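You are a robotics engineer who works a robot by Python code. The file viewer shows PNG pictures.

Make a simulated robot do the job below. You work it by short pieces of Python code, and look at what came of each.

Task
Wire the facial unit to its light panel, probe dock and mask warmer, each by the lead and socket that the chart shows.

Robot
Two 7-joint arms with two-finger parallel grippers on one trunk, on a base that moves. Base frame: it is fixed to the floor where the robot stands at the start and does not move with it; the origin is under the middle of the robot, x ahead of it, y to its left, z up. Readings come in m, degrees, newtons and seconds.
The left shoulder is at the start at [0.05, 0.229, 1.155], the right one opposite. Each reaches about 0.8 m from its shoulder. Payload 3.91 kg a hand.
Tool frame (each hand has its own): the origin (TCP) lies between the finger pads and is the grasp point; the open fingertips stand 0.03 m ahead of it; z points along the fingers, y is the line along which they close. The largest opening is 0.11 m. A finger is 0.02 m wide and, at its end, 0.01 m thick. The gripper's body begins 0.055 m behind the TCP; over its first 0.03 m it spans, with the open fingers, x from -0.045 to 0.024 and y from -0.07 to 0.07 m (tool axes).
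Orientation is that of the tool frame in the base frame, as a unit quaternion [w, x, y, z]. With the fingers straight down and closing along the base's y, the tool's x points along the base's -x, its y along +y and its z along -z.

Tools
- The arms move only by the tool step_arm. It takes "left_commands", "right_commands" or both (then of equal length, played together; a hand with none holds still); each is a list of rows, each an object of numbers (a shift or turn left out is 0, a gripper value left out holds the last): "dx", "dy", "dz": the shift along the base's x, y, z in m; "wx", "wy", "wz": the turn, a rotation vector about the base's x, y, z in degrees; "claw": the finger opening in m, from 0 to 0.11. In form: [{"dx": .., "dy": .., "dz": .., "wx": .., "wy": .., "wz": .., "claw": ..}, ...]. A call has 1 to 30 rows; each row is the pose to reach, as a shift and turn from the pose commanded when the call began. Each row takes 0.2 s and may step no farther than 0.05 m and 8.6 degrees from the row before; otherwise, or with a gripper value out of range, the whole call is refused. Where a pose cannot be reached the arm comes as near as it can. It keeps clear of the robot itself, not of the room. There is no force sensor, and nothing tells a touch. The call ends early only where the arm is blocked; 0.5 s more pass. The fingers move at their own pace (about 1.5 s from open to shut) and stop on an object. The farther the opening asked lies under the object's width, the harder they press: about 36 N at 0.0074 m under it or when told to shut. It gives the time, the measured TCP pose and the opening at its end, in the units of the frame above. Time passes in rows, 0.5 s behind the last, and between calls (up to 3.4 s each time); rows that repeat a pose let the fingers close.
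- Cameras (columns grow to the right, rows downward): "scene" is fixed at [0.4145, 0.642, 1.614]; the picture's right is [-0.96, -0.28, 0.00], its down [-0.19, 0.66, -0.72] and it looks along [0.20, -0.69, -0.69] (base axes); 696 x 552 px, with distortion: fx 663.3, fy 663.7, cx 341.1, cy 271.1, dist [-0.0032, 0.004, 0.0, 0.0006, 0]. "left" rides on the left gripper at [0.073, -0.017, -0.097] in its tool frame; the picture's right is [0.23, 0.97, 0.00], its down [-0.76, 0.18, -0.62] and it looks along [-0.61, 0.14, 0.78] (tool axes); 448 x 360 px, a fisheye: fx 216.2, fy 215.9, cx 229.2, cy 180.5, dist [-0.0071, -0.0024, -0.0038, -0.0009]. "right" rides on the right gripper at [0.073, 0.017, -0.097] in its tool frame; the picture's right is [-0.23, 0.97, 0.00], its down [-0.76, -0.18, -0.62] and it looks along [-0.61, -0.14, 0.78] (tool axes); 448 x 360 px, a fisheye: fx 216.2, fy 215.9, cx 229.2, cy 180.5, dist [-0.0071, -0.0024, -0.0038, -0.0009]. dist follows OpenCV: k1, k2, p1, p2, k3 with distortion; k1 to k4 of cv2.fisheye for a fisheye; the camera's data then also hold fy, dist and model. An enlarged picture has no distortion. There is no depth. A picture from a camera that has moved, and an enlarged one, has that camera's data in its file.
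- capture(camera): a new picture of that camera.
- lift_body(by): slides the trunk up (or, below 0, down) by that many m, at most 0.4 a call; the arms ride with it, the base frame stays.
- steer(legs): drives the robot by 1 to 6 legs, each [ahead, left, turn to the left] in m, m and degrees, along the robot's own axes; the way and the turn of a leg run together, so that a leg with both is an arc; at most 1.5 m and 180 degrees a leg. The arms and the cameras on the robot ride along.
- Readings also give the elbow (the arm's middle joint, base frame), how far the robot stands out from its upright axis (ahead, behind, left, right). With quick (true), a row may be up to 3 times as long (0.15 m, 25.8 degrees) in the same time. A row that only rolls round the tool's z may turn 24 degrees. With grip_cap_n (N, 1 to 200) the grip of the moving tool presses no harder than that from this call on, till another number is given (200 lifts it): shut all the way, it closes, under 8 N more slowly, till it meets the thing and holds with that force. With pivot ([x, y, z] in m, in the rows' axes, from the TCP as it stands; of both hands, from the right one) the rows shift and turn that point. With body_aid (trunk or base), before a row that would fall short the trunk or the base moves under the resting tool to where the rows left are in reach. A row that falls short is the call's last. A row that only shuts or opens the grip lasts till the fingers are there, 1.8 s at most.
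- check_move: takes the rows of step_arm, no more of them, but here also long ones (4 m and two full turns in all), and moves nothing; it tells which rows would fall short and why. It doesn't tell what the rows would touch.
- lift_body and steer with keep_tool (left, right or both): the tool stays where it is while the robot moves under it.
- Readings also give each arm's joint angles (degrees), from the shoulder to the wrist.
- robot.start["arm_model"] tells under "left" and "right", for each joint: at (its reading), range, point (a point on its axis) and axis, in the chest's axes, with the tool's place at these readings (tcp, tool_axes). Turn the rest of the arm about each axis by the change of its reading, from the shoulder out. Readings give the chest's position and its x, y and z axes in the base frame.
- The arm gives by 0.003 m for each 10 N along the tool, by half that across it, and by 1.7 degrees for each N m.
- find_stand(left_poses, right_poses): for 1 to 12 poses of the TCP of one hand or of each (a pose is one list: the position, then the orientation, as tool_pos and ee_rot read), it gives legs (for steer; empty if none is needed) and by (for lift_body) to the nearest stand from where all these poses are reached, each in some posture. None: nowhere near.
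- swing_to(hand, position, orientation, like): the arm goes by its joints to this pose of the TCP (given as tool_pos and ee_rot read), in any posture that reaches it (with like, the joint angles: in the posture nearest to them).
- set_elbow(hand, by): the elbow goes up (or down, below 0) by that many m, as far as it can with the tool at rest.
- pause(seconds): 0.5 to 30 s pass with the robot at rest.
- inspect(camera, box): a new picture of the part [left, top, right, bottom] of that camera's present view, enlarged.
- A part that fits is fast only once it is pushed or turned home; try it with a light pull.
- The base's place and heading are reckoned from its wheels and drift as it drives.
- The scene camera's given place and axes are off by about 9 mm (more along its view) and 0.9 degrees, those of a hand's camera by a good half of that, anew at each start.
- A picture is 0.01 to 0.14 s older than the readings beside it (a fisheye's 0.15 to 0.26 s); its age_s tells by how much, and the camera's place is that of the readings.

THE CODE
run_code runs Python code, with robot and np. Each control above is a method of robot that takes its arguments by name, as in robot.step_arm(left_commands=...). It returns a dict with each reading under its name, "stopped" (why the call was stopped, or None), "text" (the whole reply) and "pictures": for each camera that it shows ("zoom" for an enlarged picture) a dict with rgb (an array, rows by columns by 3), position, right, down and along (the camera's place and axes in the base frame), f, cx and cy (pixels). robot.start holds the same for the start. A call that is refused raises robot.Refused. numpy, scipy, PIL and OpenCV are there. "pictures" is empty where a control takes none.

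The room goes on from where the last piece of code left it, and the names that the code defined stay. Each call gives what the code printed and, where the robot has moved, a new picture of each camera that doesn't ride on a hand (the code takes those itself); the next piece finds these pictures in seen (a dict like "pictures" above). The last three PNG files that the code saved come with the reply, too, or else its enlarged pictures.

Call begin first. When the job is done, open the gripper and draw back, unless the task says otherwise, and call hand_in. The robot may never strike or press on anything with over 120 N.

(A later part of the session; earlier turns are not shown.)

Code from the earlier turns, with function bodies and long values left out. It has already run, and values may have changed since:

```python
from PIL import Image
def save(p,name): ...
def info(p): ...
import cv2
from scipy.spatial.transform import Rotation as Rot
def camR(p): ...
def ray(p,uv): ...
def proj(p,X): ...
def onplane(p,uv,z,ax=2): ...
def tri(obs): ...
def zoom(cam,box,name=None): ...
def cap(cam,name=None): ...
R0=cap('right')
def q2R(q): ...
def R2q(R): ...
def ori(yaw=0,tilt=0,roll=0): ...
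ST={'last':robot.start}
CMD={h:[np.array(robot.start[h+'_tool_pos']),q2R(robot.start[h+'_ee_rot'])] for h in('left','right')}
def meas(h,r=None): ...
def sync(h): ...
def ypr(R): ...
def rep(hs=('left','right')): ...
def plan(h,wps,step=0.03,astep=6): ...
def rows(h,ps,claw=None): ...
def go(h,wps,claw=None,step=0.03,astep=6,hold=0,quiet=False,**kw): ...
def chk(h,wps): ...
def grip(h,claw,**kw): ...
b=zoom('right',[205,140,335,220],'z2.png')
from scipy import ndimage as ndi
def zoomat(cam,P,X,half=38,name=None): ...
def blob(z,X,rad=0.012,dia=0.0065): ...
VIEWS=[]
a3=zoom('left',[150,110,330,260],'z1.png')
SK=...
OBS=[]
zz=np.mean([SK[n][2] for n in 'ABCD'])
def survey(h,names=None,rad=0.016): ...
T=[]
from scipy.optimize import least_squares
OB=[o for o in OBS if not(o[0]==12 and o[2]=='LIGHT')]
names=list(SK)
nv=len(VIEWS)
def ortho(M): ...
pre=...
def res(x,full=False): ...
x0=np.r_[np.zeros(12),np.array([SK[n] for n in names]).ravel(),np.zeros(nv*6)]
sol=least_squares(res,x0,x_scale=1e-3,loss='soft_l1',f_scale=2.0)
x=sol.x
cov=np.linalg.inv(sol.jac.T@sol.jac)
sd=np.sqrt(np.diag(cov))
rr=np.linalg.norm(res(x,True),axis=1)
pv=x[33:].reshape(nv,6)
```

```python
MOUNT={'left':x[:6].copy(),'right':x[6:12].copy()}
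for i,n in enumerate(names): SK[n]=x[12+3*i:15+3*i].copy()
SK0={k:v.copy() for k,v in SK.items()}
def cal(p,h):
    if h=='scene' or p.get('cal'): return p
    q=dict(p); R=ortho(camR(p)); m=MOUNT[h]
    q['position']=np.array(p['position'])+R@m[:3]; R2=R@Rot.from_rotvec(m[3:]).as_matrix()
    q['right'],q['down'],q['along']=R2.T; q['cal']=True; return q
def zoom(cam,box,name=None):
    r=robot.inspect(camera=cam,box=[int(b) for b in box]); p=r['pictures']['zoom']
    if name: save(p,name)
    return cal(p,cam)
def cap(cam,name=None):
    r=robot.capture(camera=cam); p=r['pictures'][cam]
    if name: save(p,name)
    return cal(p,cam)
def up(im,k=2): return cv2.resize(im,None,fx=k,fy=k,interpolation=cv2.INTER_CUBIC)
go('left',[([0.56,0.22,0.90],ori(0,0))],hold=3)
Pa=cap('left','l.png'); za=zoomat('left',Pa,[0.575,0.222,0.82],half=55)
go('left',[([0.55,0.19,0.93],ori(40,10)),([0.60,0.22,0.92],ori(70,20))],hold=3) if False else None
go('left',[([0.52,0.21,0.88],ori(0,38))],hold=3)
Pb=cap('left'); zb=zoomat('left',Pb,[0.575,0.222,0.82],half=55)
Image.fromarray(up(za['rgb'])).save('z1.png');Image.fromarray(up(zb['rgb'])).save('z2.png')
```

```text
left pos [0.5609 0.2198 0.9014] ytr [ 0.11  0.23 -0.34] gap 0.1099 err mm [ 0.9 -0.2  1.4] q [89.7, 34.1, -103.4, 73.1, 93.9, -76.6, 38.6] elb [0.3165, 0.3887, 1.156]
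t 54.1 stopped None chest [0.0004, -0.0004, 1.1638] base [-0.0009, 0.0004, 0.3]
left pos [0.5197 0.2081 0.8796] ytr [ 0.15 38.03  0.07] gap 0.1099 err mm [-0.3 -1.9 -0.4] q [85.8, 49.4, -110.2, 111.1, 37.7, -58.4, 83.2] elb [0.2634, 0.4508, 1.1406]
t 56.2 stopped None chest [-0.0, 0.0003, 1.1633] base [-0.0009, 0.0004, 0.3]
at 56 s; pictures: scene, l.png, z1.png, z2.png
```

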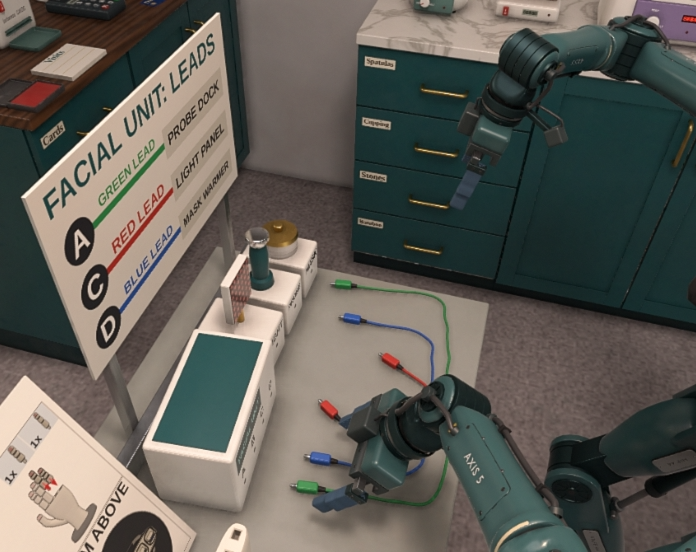

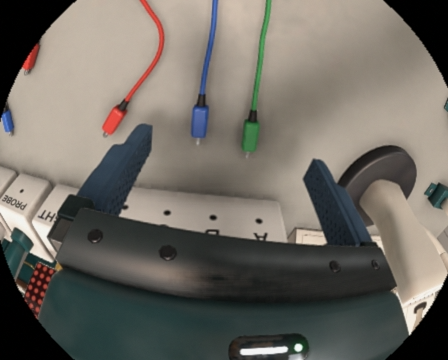

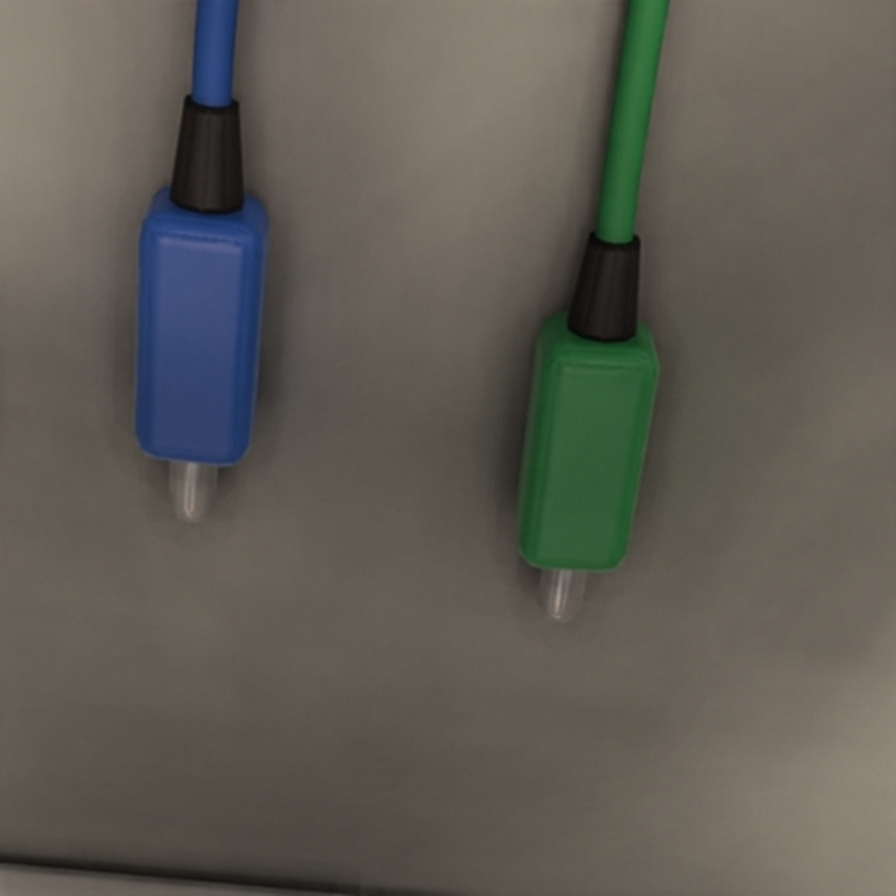

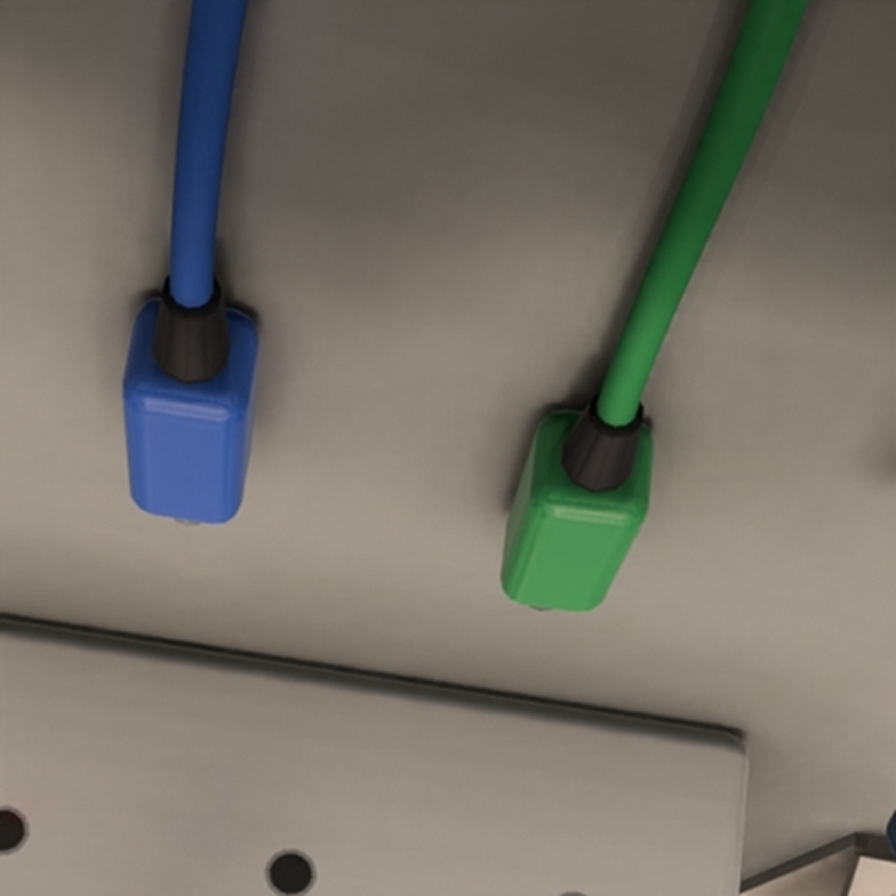

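```python
def cmask(rgb,col):
    f=ndi.gaussian_filter(rgb.astype(float),(0.7,0.7,0)); r,g,b=f[...,0],f[...,1],f[...,2]; s=r+g+b+25
    sc={'green':(g-np.maximum(r,b))/s,'blue':(b-np.maximum(r,g))/s,'red':(r-np.maximum(g,b))/s-0.06}[col]
    return sc
def bodymask(z,col,X,thr=None):
    sc=cmask(z['rgb'],col); u=proj(z,X); ppm=z['f']/np.linalg.norm(np.array(X)-z['position'])
    t=thr or {'green':0.075,'blue':0.10,'red':0.16}[col]
    m=sc>t; k=max(1,int(0.0033*ppm)); ker=cv2.getStructuringElement(cv2.MORPH_ELLIPSE,(2*k+1,2*k+1))
    core=cv2.morphologyEx(ndi.binary_fill_holes(m).astype(np.uint8),cv2.MORPH_OPEN,ker)
    lab,n=ndi.label(core)
    if n==0: return None
    cs=np.array(ndi.center_of_mass(core,lab,range(1,n+1)))[:,::-1]; i=np.argmin(np.linalg.norm(cs-u,axis=1))+1
    l2,_=ndi.label(cv2.morphologyEx(m.astype(np.uint8),cv2.MORPH_OPEN,np.ones((3,3),np.uint8)))
    ids=np.bincount(l2[lab==i]); ids[0]=0
    return (l2==ids.argmax())&(ndi.distance_transform_edt(lab!=i)<0.006*ppm)
DIRS=np.array([[np.cos(t),np.sin(t)] for t in np.linspace(0,2*np.pi,48,endpoint=False)])
def support(m):
    yy,xx=np.nonzero(m); return (np.c_[xx,yy]@DIRS.T).max(0)+0.5
SPH=np.array([[np.cos(a)*np.cos(b),np.sin(a)*np.cos(b),np.sin(b)] for a in np.radians(np.arange(0,91,22.5)) for b in np.radians(np.arange(0,91,22.5))])
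SG=np.array([[i,j,k] for i in(-1,1) for j in(-1,1) for k in(-1,1)])
def boxpts(dim):
    L,W,H,r=dim; return np.vstack([s*(np.array([L,W,H])/2-r+r*SPH) for s in SG])
def pproj(z,X):
    c=(np.array(X)-z['position'])@camR(z); return c[...,:2]/c[...,2:]*z['f']+[z['cx'],z['cy']]
def PR(yaw,pitch=0,roll=0): return Rot.from_euler('ZYX',[yaw,-pitch,roll],degrees=True)
def msup(z,c,R,dim): return (pproj(z,c+R.apply(boxpts(dim)))@DIRS.T).max(0)
data=[(z,i,support(bodymask(z,col,X))) for z in(za,zb) for i,(col,X) in enumerate([('blue',[0.567,0.197,0.82]),('green',[0.572,0.243,0.82])])]
def f(p):
    dim=p[7:11]; return np.concatenate([msup(z,np.array([p[3*i],p[3*i+1],p[6]]),PR(p[3*i+2]),dim)-s for z,i,s in data])
s=least_squares(f,[0.567,0.197,0,0.572,0.243,0,0.82,0.03,0.015,0.015,0.002],x_scale=[1e-3,1e-3,1]*2+[1e-3]*5,loss='soft_l1')
print(s.x,np.std(s.fun))
zc=s.x[6]
print('tips',onplane(za,(192/2,521/2),zc),onplane(za,(560/2,622/2),zc),'boot end',onplane(za,(213/2,101/2),zc),onplane(za,(615/2,238/2),zc))
print('pin dia',np.linalg.norm(onplane(za,(170/2,480/2),zc)-onplane(za,(217/2,480/2),zc)))
nrm=np.array([np.cos(np.radians(6.16)),np.sin(np.radians(6.16)),0])
def onpl(p,uv,P0,n): d=ray(p,uv); return p['position']+d*((P0-p['position'])@n/(d@n))
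print('bottom edge',onpl(zb,(150,323),SK['B'],nrm),onpl(zb,(300,358),SK['B'],nrm), 'sock',onpl(zb,(291/2,873/2),SK['B'],nrm))
```

```text
[0.5604 0.1914 3.8409 0.564  0.2357 9.8403 0.8266 0.0283 0.013  0.0102 0.0026] 2.0397131816086356
tips [0.584  0.1932 0.8266] [0.5877 0.2395 0.8266] boot end [0.5364 0.1886 0.8266] [0.5404 0.2317 0.8266]
pin dia 0.005452900442694531
bottom edge [0.6421 0.2168 0.8178] [0.6367 0.2664 0.8216] sock [0.6416 0.2207 0.8551]
at 56 s; pictures: none, as the robot has not moved
```

```python
def drawplug(im,z,c,R,dim,k=2,col=(255,255,0),tip=0.0245):
    pts=(pproj(z,c+R.apply(boxpts(dim)))+0.5)*k-0.5
    cv2.polylines(im,[cv2.convexHull(np.round(pts).astype(np.int32))],True,col,1)
    for d in(tip,-0.024):
        cv2.circle(im,tuple(np.round((pproj(z,c+R.apply([d,0,0]))+.5)*k-.5).astype(int).tolist()),3,col,1)
for nm,z in(('z1',za),('z2',zb)):
    im=up(z['rgb']).copy()
    for i,(col,X) in enumerate([('blue',[0.567,0.197,0.82]),('green',[0.572,0.243,0.82])]):
        m=bodymask(z,col,X); cs,_=cv2.findContours(cv2.resize(m.astype(np.uint8),None,fx=2,fy=2,interpolation=0),cv2.RETR_EXTERNAL,cv2.CHAIN_APPROX_NONE); cv2.drawContours(im,cs,-1,(255,0,0),1)
        p=s.x; drawplug(im,z,np.array([p[3*i],p[3*i+1],p[6]]),PR(p[3*i+2]),p[7:11])
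    Image.fromarray(im).save(nm+'.png')
```

```text
at 56 s; pictures: z1.png, z2.png
```

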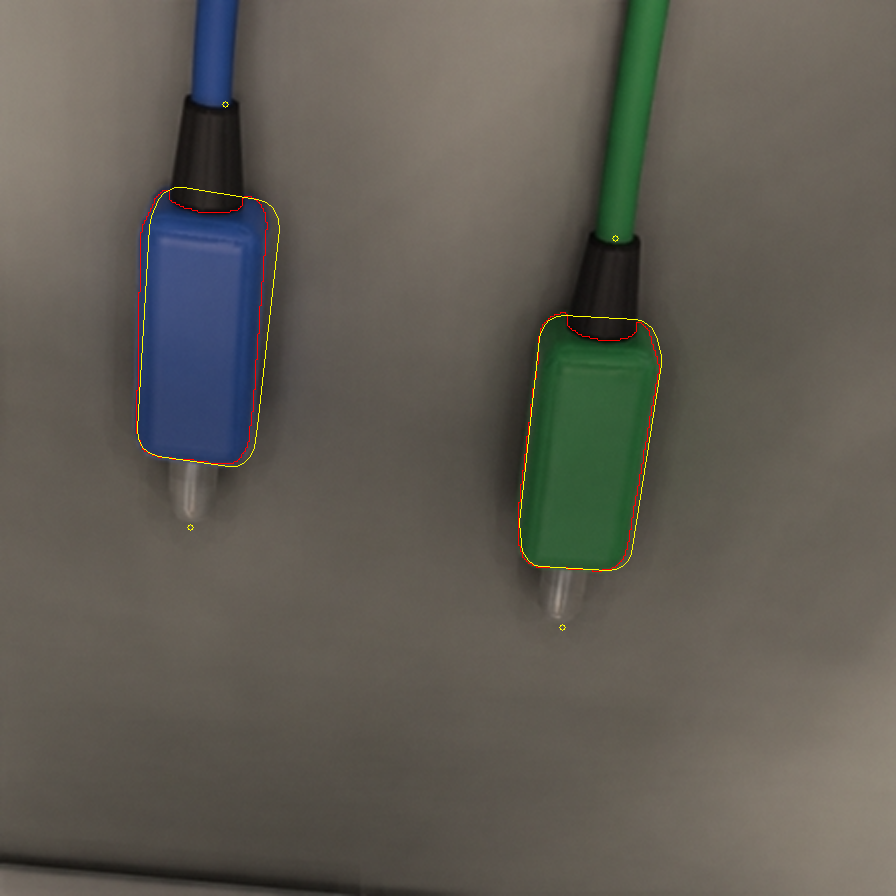

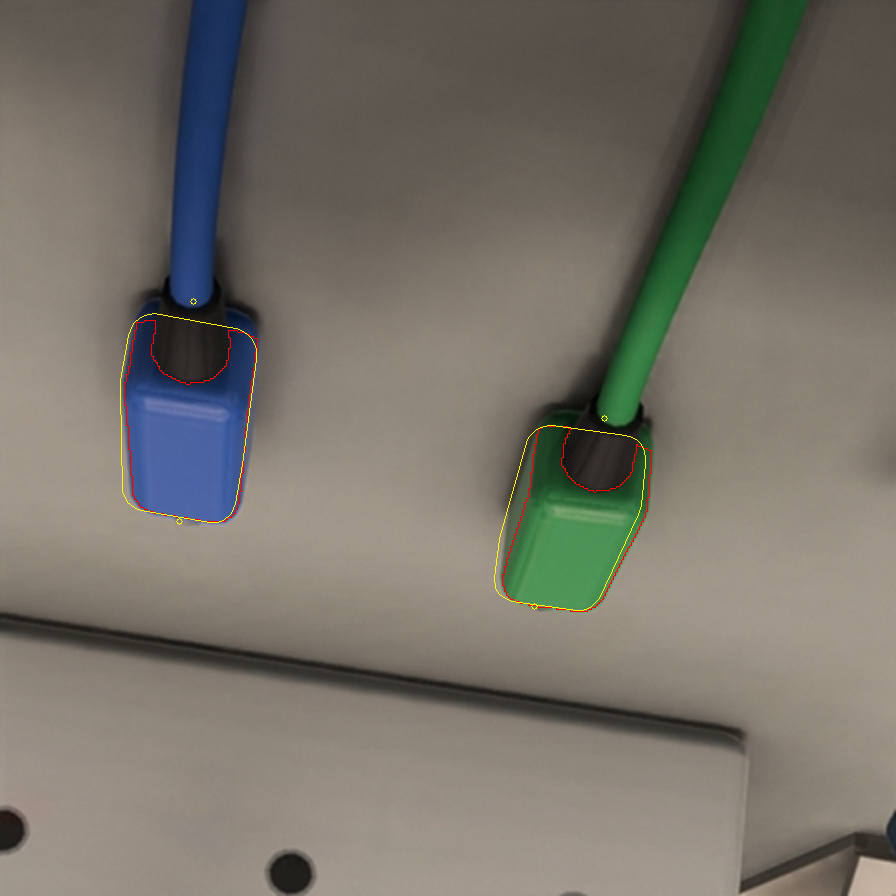

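```python
def bodymask(z,col,X,thr=None):
    sc=cmask(z['rgb'],col); u=proj(z,X); ppm=z['f']/np.linalg.norm(np.array(X)-z['position'])
    t=thr or {'green':0.075,'blue':0.10,'red':0.16}[col]
    m=sc>t; k=max(1,int(0.0033*ppm)); ker=cv2.getStructuringElement(cv2.MORPH_ELLIPSE,(2*k+1,2*k+1))
    core=cv2.morphologyEx(ndi.binary_fill_holes(m).astype(np.uint8),cv2.MORPH_OPEN,ker)
    lab,n=ndi.label(core)
    if n==0: return None
    cs=np.array(ndi.center_of_mass(core,lab,range(1,n+1)))[:,::-1]; i=np.argmin(np.linalg.norm(cs-u,axis=1))+1
    l2,_=ndi.label(cv2.morphologyEx(m.astype(np.uint8),cv2.MORPH_OPEN,np.ones((3,3),np.uint8)))
    ids=np.bincount(l2[lab==i]); ids[0]=0
    return (l2==ids.argmax())&(ndi.distance_transform_edt(lab!=i)<0.010*ppm)
data=[(z,i,j,support(bodymask(z,col,X))) for j,z in enumerate((za,zb)) for i,(col,X) in enumerate([('blue',[0.56,0.191,0.826]),('green',[0.564,0.236,0.826])])]
def f(p):
    dim=p[7:11]; return np.concatenate([msup(z,np.array([p[3*i],p[3*i+1]+(j-.5)*p[11],p[6]]),PR(p[3*i+2]),dim)-s for z,i,j,s in data])
s=least_squares(f,[0.56,0.191,0,0.564,0.236,0,0.826,0.03,0.015,0.015,0.002,0],x_scale=[1e-3,1e-3,1]*2+[1e-3]*6,loss='soft_l1')
print(s.x,np.std(s.fun))
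go('left',[([0.55,0.235,0.89],ori(8,30))],claw=0.032,hold=5)
SC=cap('scene'); zs=zoomat('scene',SC,[0.52,0.235,0.90],half=75,name='z1.png')
Pl=cap('left','l.png'); zl=zoom('left',[160,70,300,210],'z2.png')
```

```text
[0.5607 0.1913 5.9938 0.5644 0.2361 8.1723 0.8255 0.0255 0.0129 0.0134 0.012  0.0011] 1.1199433840976725
left pos [0.5511 0.2343 0.8909] ytr [ 7.86 30.05 -0.33] gap 0.0317 err mm [ 1.1 -0.7  0.9] q [88.8, 47.0, -108.0, 100.7, 55.0, -60.2, 75.2] elb [0.2766, 0.4433, 1.1531]
t 57.7 stopped None chest [-0.0, 0.0003, 1.1633] base [-0.0009, 0.0004, 0.3]
at 58 s; pictures: scene, z1.png, l.png, z2.png
```

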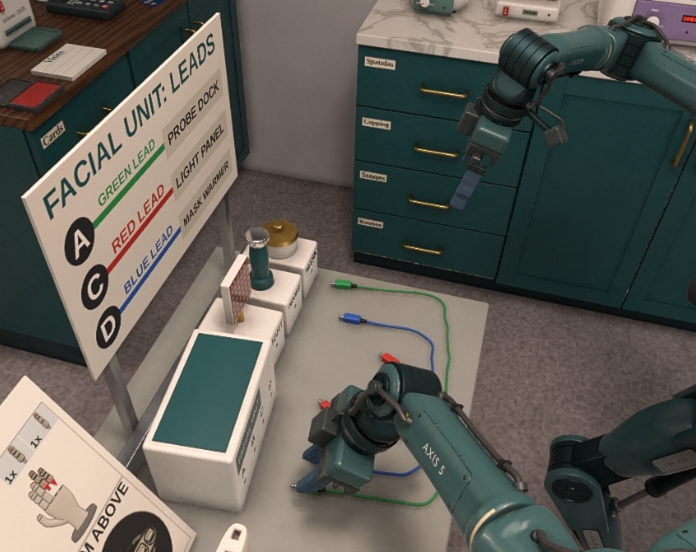

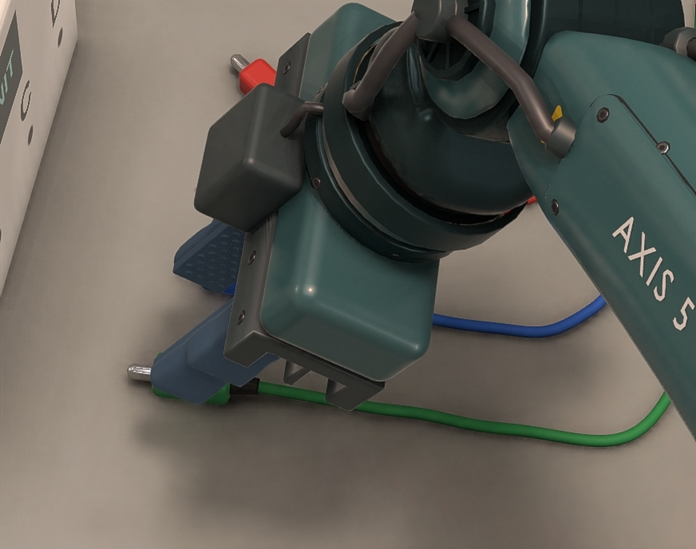

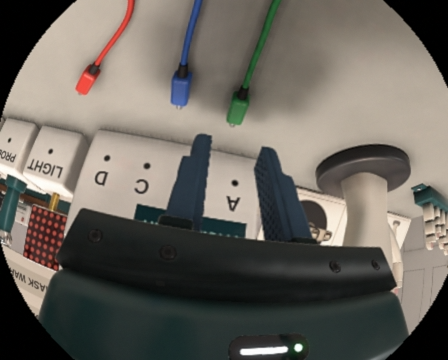

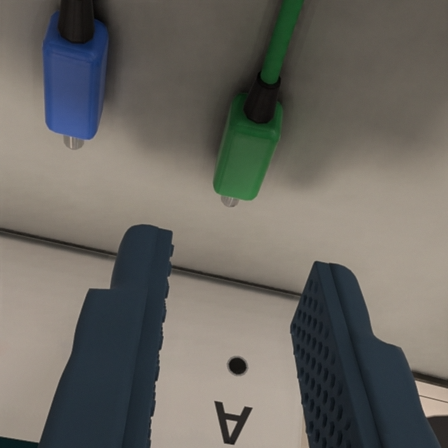

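```python
lb=[-np.inf]*12;ub=[np.inf]*12;lb[10]=0.001;ub[10]=0.0035
s=least_squares(f,[0.56,0.191,5,0.564,0.236,8,0.826,0.028,0.013,0.013,0.002,0.001],x_scale=[1e-3,1e-3,1]*2+[1e-3]*6,loss='soft_l1',bounds=(lb,ub))
print(s.x,np.std(s.fun))
CAMT={'left':np.array([0.073,-0.017,-0.097]),'right':np.array([0.073,0.017,-0.097])}
def totool(z,h):
    p,R=meas(h); q=dict(z); q['position']=R.inv().apply(np.array(z['position'])-p)
    for k in('right','down','along'): q[k]=R.inv().apply(z[k])
    return q
zt=totool(zl,'left'); print(info(zt))
for uv in[(316,262),(291,328)]: print(onplane(zt,uv,0.0159,1))
print(onplane(zt,(173,232),-0.0159,1))
print(tri([(zt,(316,262))]*1) if False else '')
im=up(zl['rgb']).copy()
for sy in(-1,1):
    pts=np.array([[0.01,sy*.0159,0.03],[-0.01,sy*.0159,0.03],[-0.01,sy*.0159,-0.01],[0.01,sy*.0159,-0.01]])
    cv2.polylines(im,[np.round(pproj(zt,pts)*2).astype(np.int32)],True,(255,255,0),1)
for i in(0,1): p=s.x; drawplug(im,zl,np.array([p[3*i],p[3*i+1],p[6]]),PR(p[3*i+2]),p[7:11])
Image.fromarray(im).save('z1.png')
```

```text
[0.5609 0.1912 5.4795 0.5645 0.2361 8.7971 0.8253 0.0277 0.0127 0.0127 0.0027 0.0012] 0.5096545307400587
Traceback (most recent call last):
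  File "code15", line 10, in <module>
    zt=totool(zl,'left'); print(info(zt))
                                ~~~~^^^^
  File "code1", line 8, in info
    def info(p): return {k:(np.round(v,4).tolist() if not isinstance(v,str) and v is not None else v) for k,v in p.items() if k!='rgb'}
                            ~~~~~~~~^^^^^
numpy._core._exceptions._UFuncOutputCastingError: Cannot cast ufunc 'multiply' output from dtype('float64') to dtype('bool') with casting rule 'same_kind'
at 58 s; pictures: none, as the robot has not moved
```

```python
DIM=[0.028,0.013,0.013,0.0027]
print(zt['position'])
for uv in[(316,262),(291,328)]: print(onplane(zt,uv,0.0159,1))
im=up(zl['rgb']).copy()
for sy in(-1,1):
    pts=np.array([[0.01,sy*.0159,0.03],[-0.01,sy*.0159,0.03],[-0.01,sy*.0159,-0.01],[0.01,sy*.0159,-0.01]])
    cv2.polylines(im,[np.round(pproj(zt,pts)*2).astype(np.int32)],True,(255,255,0),1)
for i in(0,1): p=s.x; drawplug(im,zl,np.array([p[3*i],p[3*i+1],p[6]]),PR(p[3*i+2]),p[7:11])
Image.fromarray(im).save('z1.png')
```

```text
[ 0.0736 -0.02   -0.0923]
[0.0138 0.0159 0.0245]
[-0.0047  0.0159  0.0246]
at 58 s; pictures: z1.png
```

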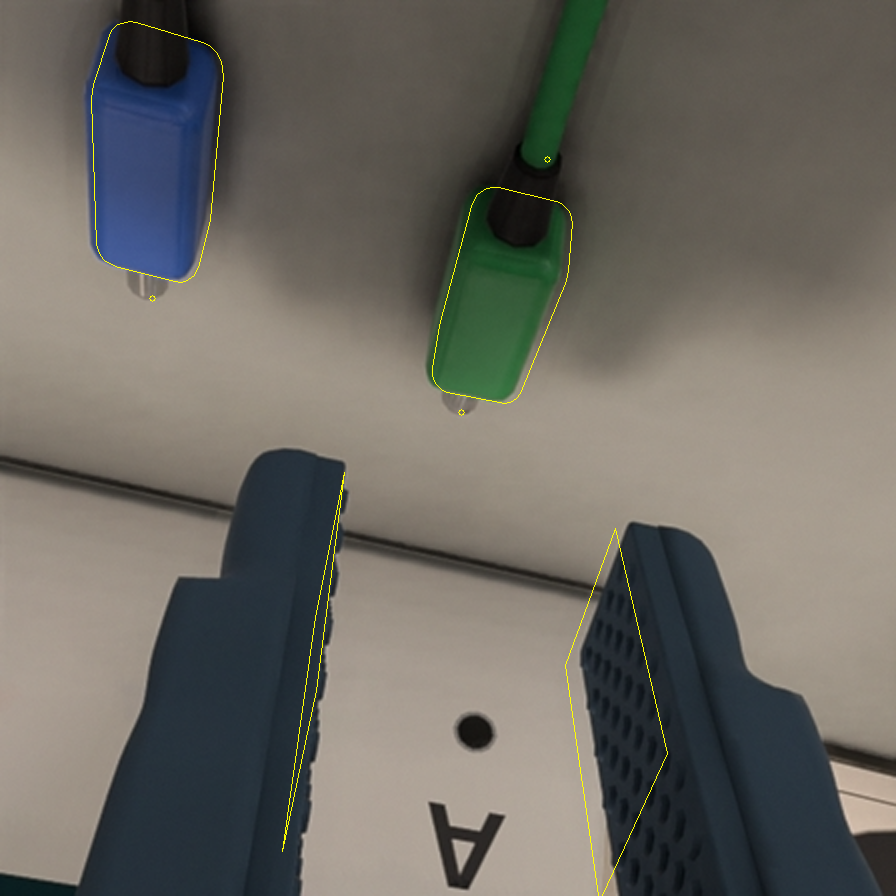

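```python
ZT=0.8192; ZC=ZT+0.0065; TILT=27
def fitplug(z,col,X,yaw0,name=None,zc=None):
    zc=zc or ZC
    m=bodymask(z,col,X); sp=support(m); best=None
    yy,xx=np.nonzero(m); c0=onplane(z,(xx.mean(),yy.mean()),zc)
    for y0 in(yaw0-30,yaw0,yaw0+30):
        s=least_squares(lambda p:msup(z,np.array([p[0],p[1],zc]),PR(p[2]),DIM)-sp,[c0[0],c0[1],y0],x_scale=[1e-3,1e-3,1],loss='soft_l1')
        if best is None or s.cost<best.cost: best=s
    p=best.x; c=np.array([p[0],p[1],zc]); yaw=(p[2]-yaw0+90)%180-90+yaw0
    if name:
        im=up(z['rgb']).copy(); drawplug(im,z,c,PR(yaw),DIM); Image.fromarray(im).save(name)
    print(col,'c',c,'yaw %.1f rms %.2f'%(yaw,np.std(best.fun))); return c,yaw
def findplug(h,col,X,yaw0,name=None,half=40):
    P=cap(h); z=zoomat(h,P,X,half=half); return fitplug(z,col,X,yaw0,name)
def fwd(yaw): return np.array([np.cos(np.radians(yaw)),np.sin(np.radians(yaw)),0])
def lat(yaw): return np.array([-np.sin(np.radians(yaw)),np.cos(np.radians(yaw)),0])
UP=np.array([0,0,1.])
def gpose(c,yaw,dz=0,off=0.0125): return (np.array([c[0],c[1],ZT+0.0313+0.0015+dz])-off*fwd(yaw),ori(yaw,TILT))
c0=onplane(Pa,(114,119),ZC); print(c0)
c,yw=findplug('left','red',c0,-40)
print(gpose(c,yw)); chk('left',[gpose(c,yw,0.04),gpose(c,yw)])
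go('left',[gpose(c,yw,0.04)],hold=3)
c,yw=findplug('left','red',c,yw,'z1.png'); cap('left','l.png');
```

```text
[0.5714 0.1114 0.8257]
red c [0.5725 0.1117 0.8257] yaw -32.3 rms 0.71
(array([0.5619, 0.1184, 0.852 ]), Rotation.from_matrix(array([[-0.753 ,  0.5346,  0.3837],
                            [ 0.4764,  0.8451, -0.2427],
                            [-0.454 ,  0.    , -0.891 ]])))
every row is in reach
left pos [0.5623 0.1174 0.8915] ytr [-32.22  27.06   0.11] gap 0.0317 err mm [ 0.4 -1.  -0.5] q [91.2, 34.9, -108.9, 91.7, 75.6, -47.6, 32.0] elb [0.3138, 0.3891, 1.152]
t 60.2 stopped None chest [-0.0003, -0.0002, 1.1562] base [-0.0009, 0.0004, 0.3]
red c [0.5731 0.1131 0.8257] yaw -31.2 rms 1.67
at 60 s; pictures: scene, z1.png, l.png
```

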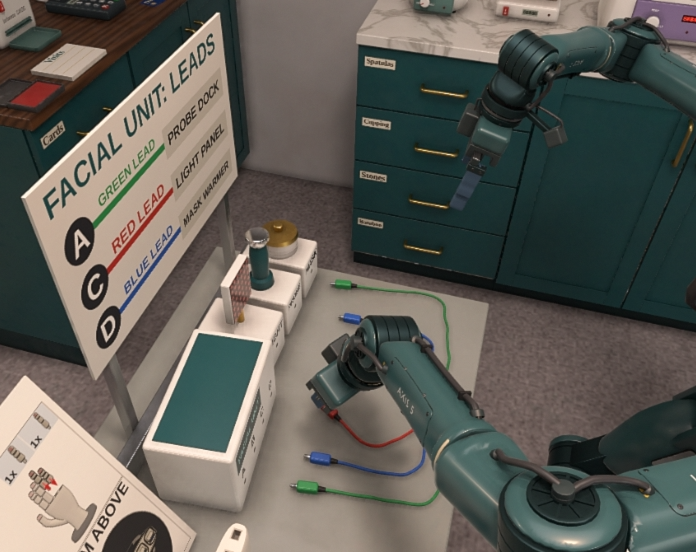

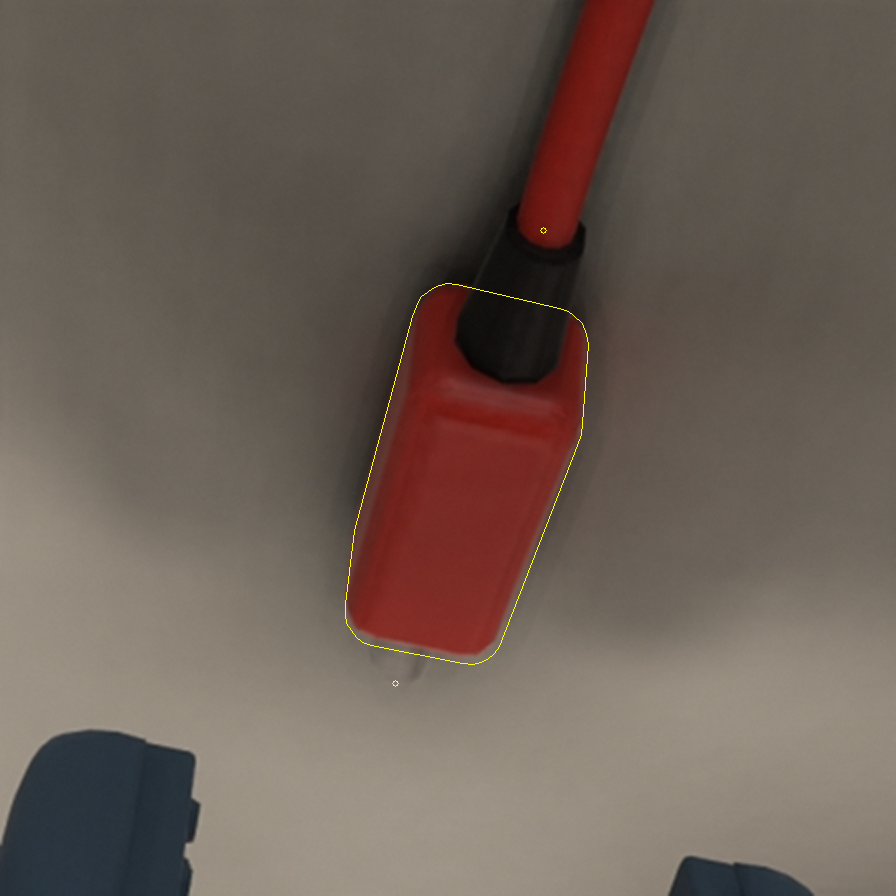

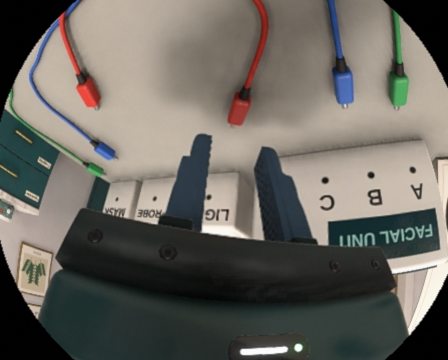

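```python
c=np.array([0.5728,0.1124,ZC]); yw=-31.7
chk('right',[([0.53,-0.12,0.98],ori(45,25)),([0.57,-0.05,0.90],ori(70,40))])
go('right',[([0.53,-0.14,0.98],ori(45,25)),([0.565,-0.08,0.90],ori(70,40))],hold=2)
go('left',[gpose(c,yw,0.012)],claw=0.028,step=0.012,hold=3)
Pr=cap('right','r.png'); zr=zoomat('right',Pr,c+[0,0,0.01],half=38,name='z1.png')
```

```text
right hand would fall short: row 2 (row 2: joint 7 at its end (1 is at the shoulder); short by 0.09 m and 23.0 degrees; another posture of the arm reaches the last pose; with body_aid the robot looks for a place from which the rows are in reach)
right pos [ 0.5351 -0.1285  0.9642] ytr [48.44 28.25 -0.14] gap 0.11 err mm [-29.9 -48.5  64.2] q [102.2, 41.7, -110.9, 98.7, -86.6, 48.2, -172.2] elb [0.2876, -0.4213, 1.2038]
t 63.0 stopped None chest [-0.0007, -0.0002, 1.1566] base [-0.0009, 0.0004, 0.3]
left pos [0.561  0.1177 0.8641] ytr [-31.73  27.14   0.14] gap 0.0278 err mm [-1.2 -1.3  0.1] q [87.9, 34.1, -109.4, 90.0, 72.6, -45.6, 33.4] elb [0.3173, 0.3874, 1.14]
t 64.3 stopped None chest [-0.0006, -0.0002, 1.1566] base [-0.0009, 0.0004, 0.3]
at 64 s; pictures: scene, r.png, z1.png
```

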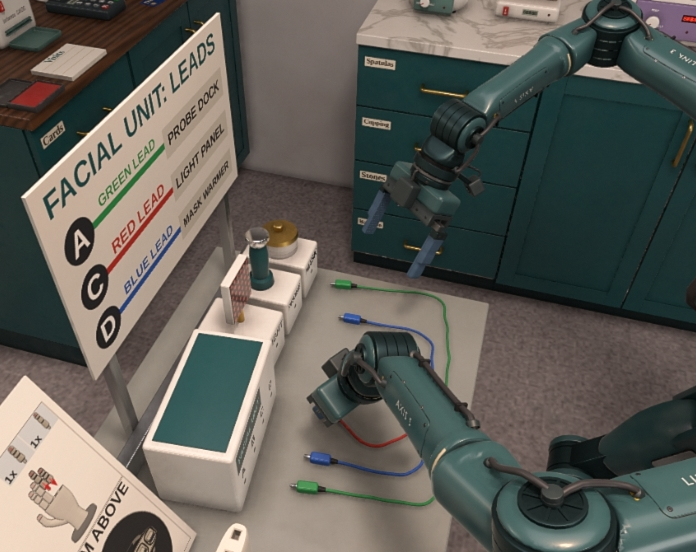

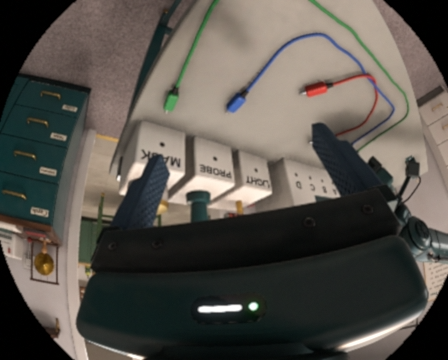

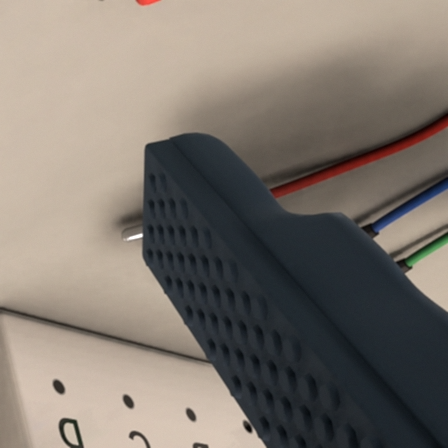

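```python
def go(h,wps,claw=None,step=0.03,astep=6,hold=0,quiet=False,**kw):
    ps=plan(h,wps,step,astep); ps+= [ps[-1]]*hold
    for i in range(0,len(ps),30):
        c=ps[i:i+30]
        r=robot.step_arm(**{h+'_commands':rows(h,c,claw)},**kw); ST['last']=r
        CMD[h]=list(c[-1])
        extra=[l for l in r['text'].split('\n') if not any(l.startswith(k) for k in('clock','left_','right_','trunk travel','robot x','stands out','chest'))]
        if extra: print('TEXT',extra)
        if r['stopped'] or np.linalg.norm(meas(h)[0]-CMD[h][0])>0.015:
            print('STOPPED/SHORT',r['stopped']); sync(h); rep([h]); raise RuntimeError('short')
    if not quiet: rep([h])
    return r
sync('right')
go('right',[([0.45,-0.25,1.08],ori(35,25))])
r=robot.swing_to(hand='right',position=[0.45,-0.25,1.08],orientation=R2q(ori(50,25)),like=[100,50,-95,110,95,-65,10]); ST['last']=r; print(r['text']); sync('right')
rep()
```

```text
TEXT ["right joints allow a turn about the tool's z of: [340.0, 0.0]"]
right pos [ 0.4501 -0.2495  1.0792] ytr [35.31 25.21 -0.02] gap 0.11 err mm [ 0.1  0.5 -0.8] q [121.1, 67.0, -107.9, 116.8, -80.6, 70.0, -165.9] elb [0.1732, -0.5078, 1.2222]
t 66.2 stopped None chest [-0.0005, -0.0002, 1.1565] base [-0.0009, 0.0004, 0.3]
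clock: 71.1
left_tool_pos: [0.561, 0.1178, 0.8642]
left_ee_rot: [0.226, 0.266, 0.935, -0.063]
left_finger_gap: 0.0278
left_joint angles: [87.9, 34.2, -109.4, 90.1, 72.7, -45.7, 33.3]
left_elbow: [0.3173, 0.3874, 1.14]
right_tool_pos: [0.4506, -0.2492, 1.0802]
right_ee_rot: [0.195, -0.412, 0.885, 0.091]
right_finger_gap: 0.11
right_joint angles: [104.9, 67.8, -89.2, 112.8, 102.6, -76.4, -3.8]
right_elbow: [0.1821, -0.5087, 1.1939]
trunk travel left (down, up): [-0.377, 0.126]
robot x, y, heading: [-0.0009, 0.0004, 0.3]
stands out: [0.593, 0.295, 0.458, 0.571]
chest position: [-0.0005, -0.0001, 1.1561]
chest axes: [[1.0, 0.0, -0.0001], [0.0, 1.0, -0.0001], [0.0001, 0.0001, 1.0]]
left pos [0.561  0.1178 0.8642] ytr [-31.73  27.14   0.14] gap 0.0278 err mm [-1.2 -1.2  0.2] q [87.9, 34.2, -109.4, 90.1, 72.7, -45.7, 33.3] elb [0.3173, 0.3874, 1.14]
right pos [ 0.4506 -0.2492  1.0802] ytr [49.93 24.86  0.02] gap 0.11 err mm [0. 0. 0.] q [104.9, 67.8, -89.2, 112.8, 102.6, -76.4, -3.8] elb [0.1821, -0.5087, 1.1939]
t 71.1 stopped None chest [-0.0005, -0.0001, 1.1561] base [-0.0009, 0.0004, 0.3]
at 71 s; pictures: scene
```

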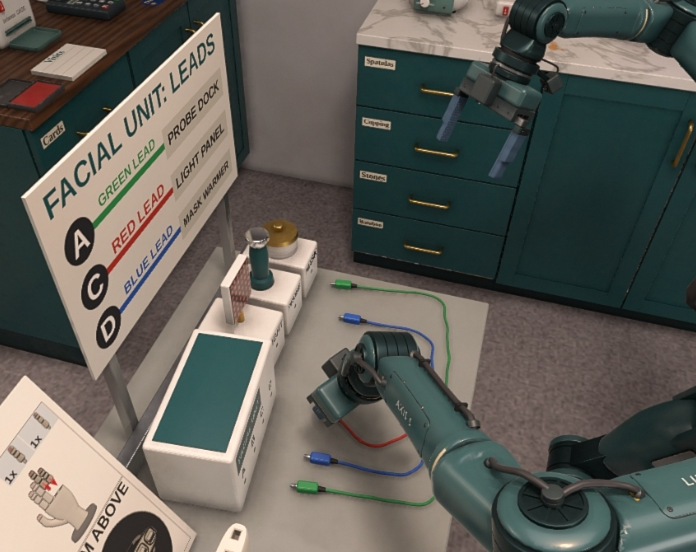

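```python
w=[([0.53,-0.12,0.98],ori(70,30)),([0.565,-0.05,0.90],ori(78,40))]
r=chk('right',w)
if 'every row' in r['text']:
    go('right',w,hold=2)
    Pr=cap('right','r.png'); zr=zoomat('right',Pr,c+[0,0,0.01],half=38,name='z1.png')
```

```text
every row is in reach
TEXT ["right joints allow a turn about the tool's z of: [240.0, -130.0]"]
right pos [ 0.5634 -0.0507  0.8988] ytr [78.37 40.23  0.11] gap 0.11 err mm [-1.6 -0.7 -1.2] q [75.0, 30.6, -87.0, 76.0, 105.4, -50.2, -43.9] elb [0.3205, -0.369, 1.0899]
t 73.8 stopped None chest [0.0002, 0.0009, 1.1587] base [-0.0009, 0.0004, 0.3]
at 74 s; pictures: scene, r.png, z1.png
```

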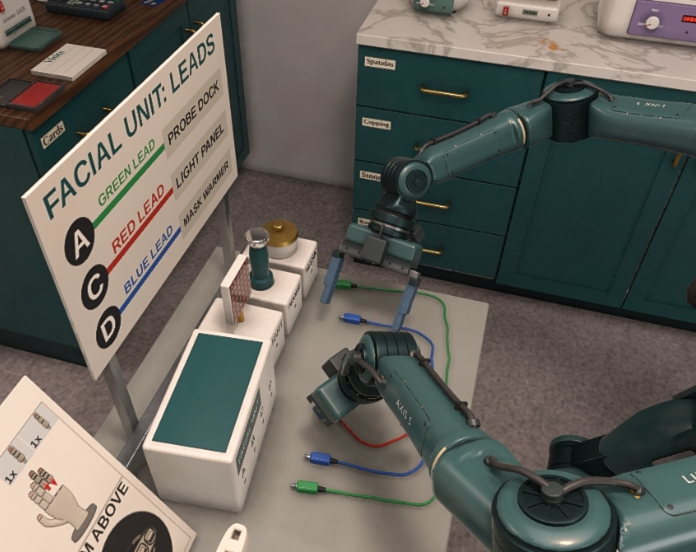

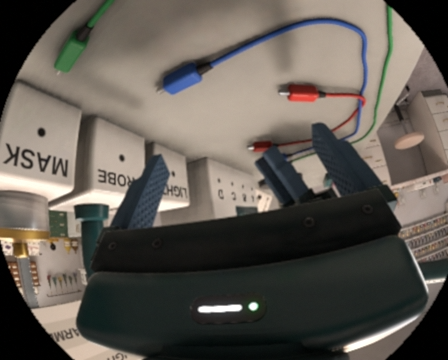

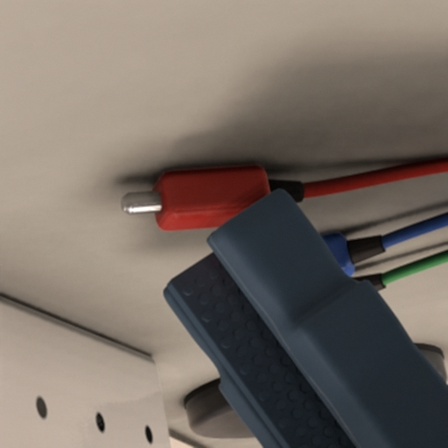

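```python
def upright(z,X,half=0.04,N=800):
    X=np.array(X,float); o=np.array(z['position']); a=X-o; d=np.linalg.norm(a); a/=d
    r=np.cross(a,[0,0,1]); r/=np.linalg.norm(r); dn=np.cross(a,r); f=N/2/(half/d)
    q=dict(position=o,right=r,down=dn,along=a,f=f,cx=(N-1)/2,cy=(N-1)/2,cal=True)
    K=lambda p:np.array([[p['f'],0,p['cx']],[0,p['f'],p['cy']],[0,0,1]])
    Hm=K(q)@camR(q).T@camR(z)@np.linalg.inv(K(z))
    q['rgb']=cv2.warpPerspective(z['rgb'],Hm,(N,N),flags=cv2.INTER_CUBIC); return q
def view(cam,X,half=0.04,N=800):
    P=cap(cam); d=np.linalg.norm(np.array(X)-P['position']); hp=int(np.clip(P['f']*half/d*1.25,38 if cam!='scene' else 58,170))
    return upright(zoomat(cam,P,X,half=hp),X,half,N)
def mark(im,z,X,col=(0,255,255),r=4):
    u=np.round(pproj(z,X)).astype(int).tolist(); cv2.drawMarker(im,tuple(u),col,cv2.MARKER_CROSS,2*r+1,1)
def fingers(im,z,h):
    p,R=meas(h); g=ST['last'][h+'_finger_gap']/2
    for sy in(-1,1):
        pts=np.array([[0.01,sy*g,0.0],[0.01,sy*g,0.03],[-0.01,sy*g,0.03],[-0.01,sy*g,0.0]])
        cv2.polylines(im,[np.round(pproj(z,p+R.apply(pts))).astype(np.int32)],False,(255,0,255),1)
def show(z,name,plug=None,hand=None,marks=()):
    im=z['rgb'].copy()
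    if plug: drawplug(im,z,plug[0],plug[1],DIM,k=1,tip=0.0237)
    if hand: fingers(im,z,hand)
    for X in marks: mark(im,z,X)
    Image.fromarray(im).save(name)
go('left',[gpose(c,yw,0.0)],step=0.004,hold=3)
v=view('right',c+[0,0,0.005]); show(v,'z1.png',(c,PR(yw)),'left')
v2=view('left',c,0.03); show(v2,'z2.png',(c,PR(yw)),'left')
```

```text
TEXT ["left joints allow a turn about the tool's z of: [210.0, -150.0]"]
left pos [0.5622 0.1173 0.8518] ytr [-31.73  27.14   0.14] gap 0.0278 err mm [ 0.  -1.7 -0.2] q [86.3, 33.5, -109.9, 88.7, 71.4, -44.2, 33.6] elb [0.3177, 0.3871, 1.1327]
t 75.1 stopped None chest [0.0003, 0.001, 1.1587] base [-0.0009, 0.0004, 0.3]
at 75 s; pictures: scene, z1.png, z2.png
```

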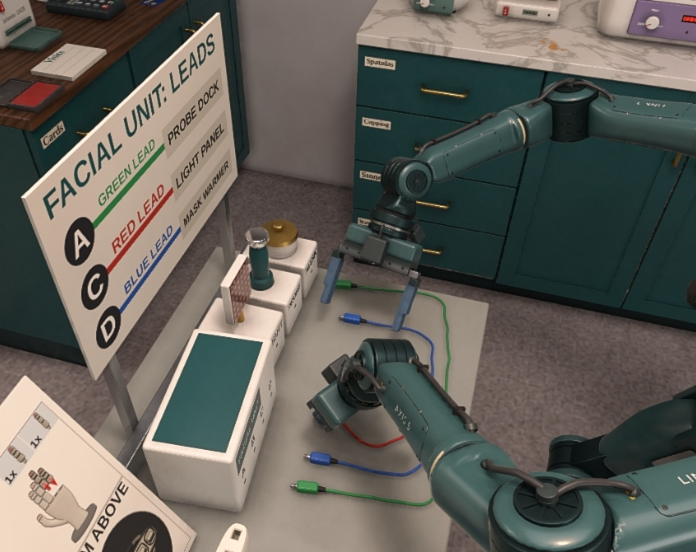

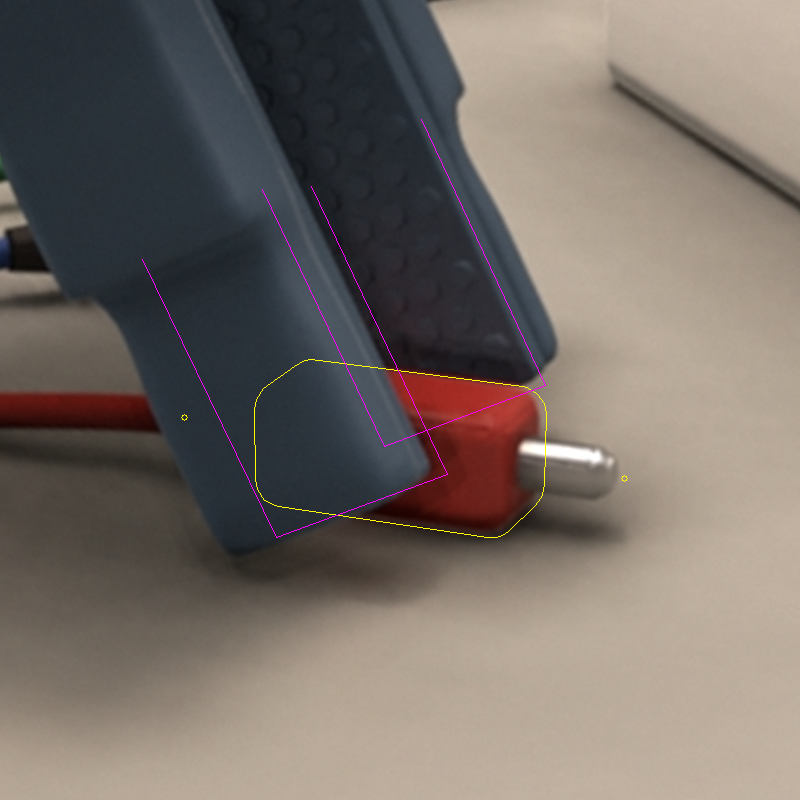

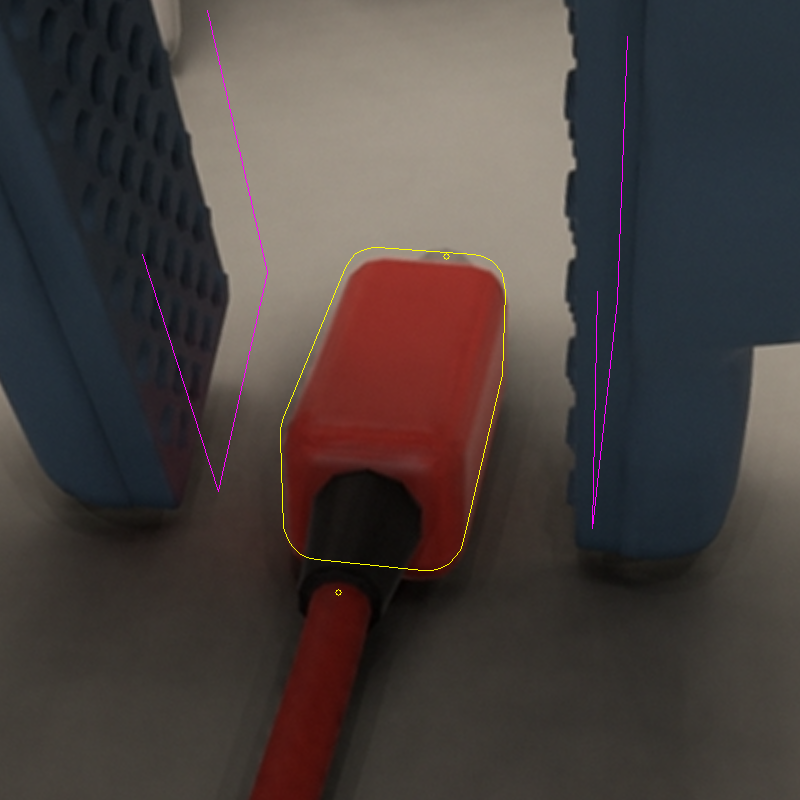

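```python
r=robot.capture(camera='left'); print(r.keys()); print(r['text'])
def go(h,wps,claw=None,step=0.03,astep=6,hold=0,quiet=False,**kw):
    ps=plan(h,wps,step,astep); ps+= [ps[-1]]*hold
    for i in range(0,len(ps),30):
        c=ps[i:i+30]
        r=robot.step_arm(**{h+'_commands':rows(h,c,claw)},**kw); ST['last']=r
        CMD[h]=list(c[-1])
        extra=[l for l in r['text'].split('\n') if not any(l.startswith(k) for k in('clock','left_','right_','trunk travel','robot x','stands out','chest','left joints allow','right joints allow'))]
        if extra: print('TEXT',extra)
        if r['stopped'] or np.linalg.norm(meas(h)[0]-CMD[h][0])>0.015:
            print('STOPPED/SHORT',r['stopped']); sync(h); rep([h]); raise RuntimeError('short')
    if not quiet: rep([h])
    return r
grip('left',0.0); rep(['left'])
v=view('right',c+[0,0,0.005]); show(v,'z1.png',(c,PR(yw)),'left')
pg,Rg=CMD['left']
HELD={'left':(Rg.inv().apply(c-pg),Rg.inv()*PR(yw))}; print(HELD['left'][0])
go('left',[(pg+[0,0,0.03],None)],step=0.01,hold=3)
def plugpose(h,cmd=False):
    p,R=CMD[h] if cmd else meas(h); return p+R.apply(HELD[h][0]),R*HELD[h][1]
pp=plugpose('left'); v=view('right',pp[0]); show(v,'z2.png',pp,'left')
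v2=view('left',pp[0],0.03); show(v2,'z3.png',pp,'left')
```

```text
dict_keys(['stopped', 'text', 'taken', 'pictures'])
taken
left gap 0.0116 None
left pos [0.5622 0.1173 0.8519] ytr [-31.73  27.14   0.14] gap 0.0116 err mm [ 0.  -1.7 -0.1] q [86.3, 33.5, -109.9, 88.7, 71.4, -44.2, 33.6] elb [0.3177, 0.3871, 1.1327]
t 75.9 stopped None chest [0.0003, 0.001, 1.1587] base [-0.0009, 0.0004, 0.3]
[0.0008 0.     0.0291]
left pos [0.5628 0.1182 0.8832] ytr [-31.73  27.14   0.14] gap 0.0116 err mm [ 0.6 -0.8  1.2] q [89.1, 34.7, -108.1, 91.0, 73.8, -47.5, 32.7] elb [0.3151, 0.3882, 1.1485]
t 77.3 stopped None chest [0.0003, 0.001, 1.1587] base [-0.0009, 0.0004, 0.3]
at 77 s; pictures: scene, z1.png, z2.png, z3.png
```

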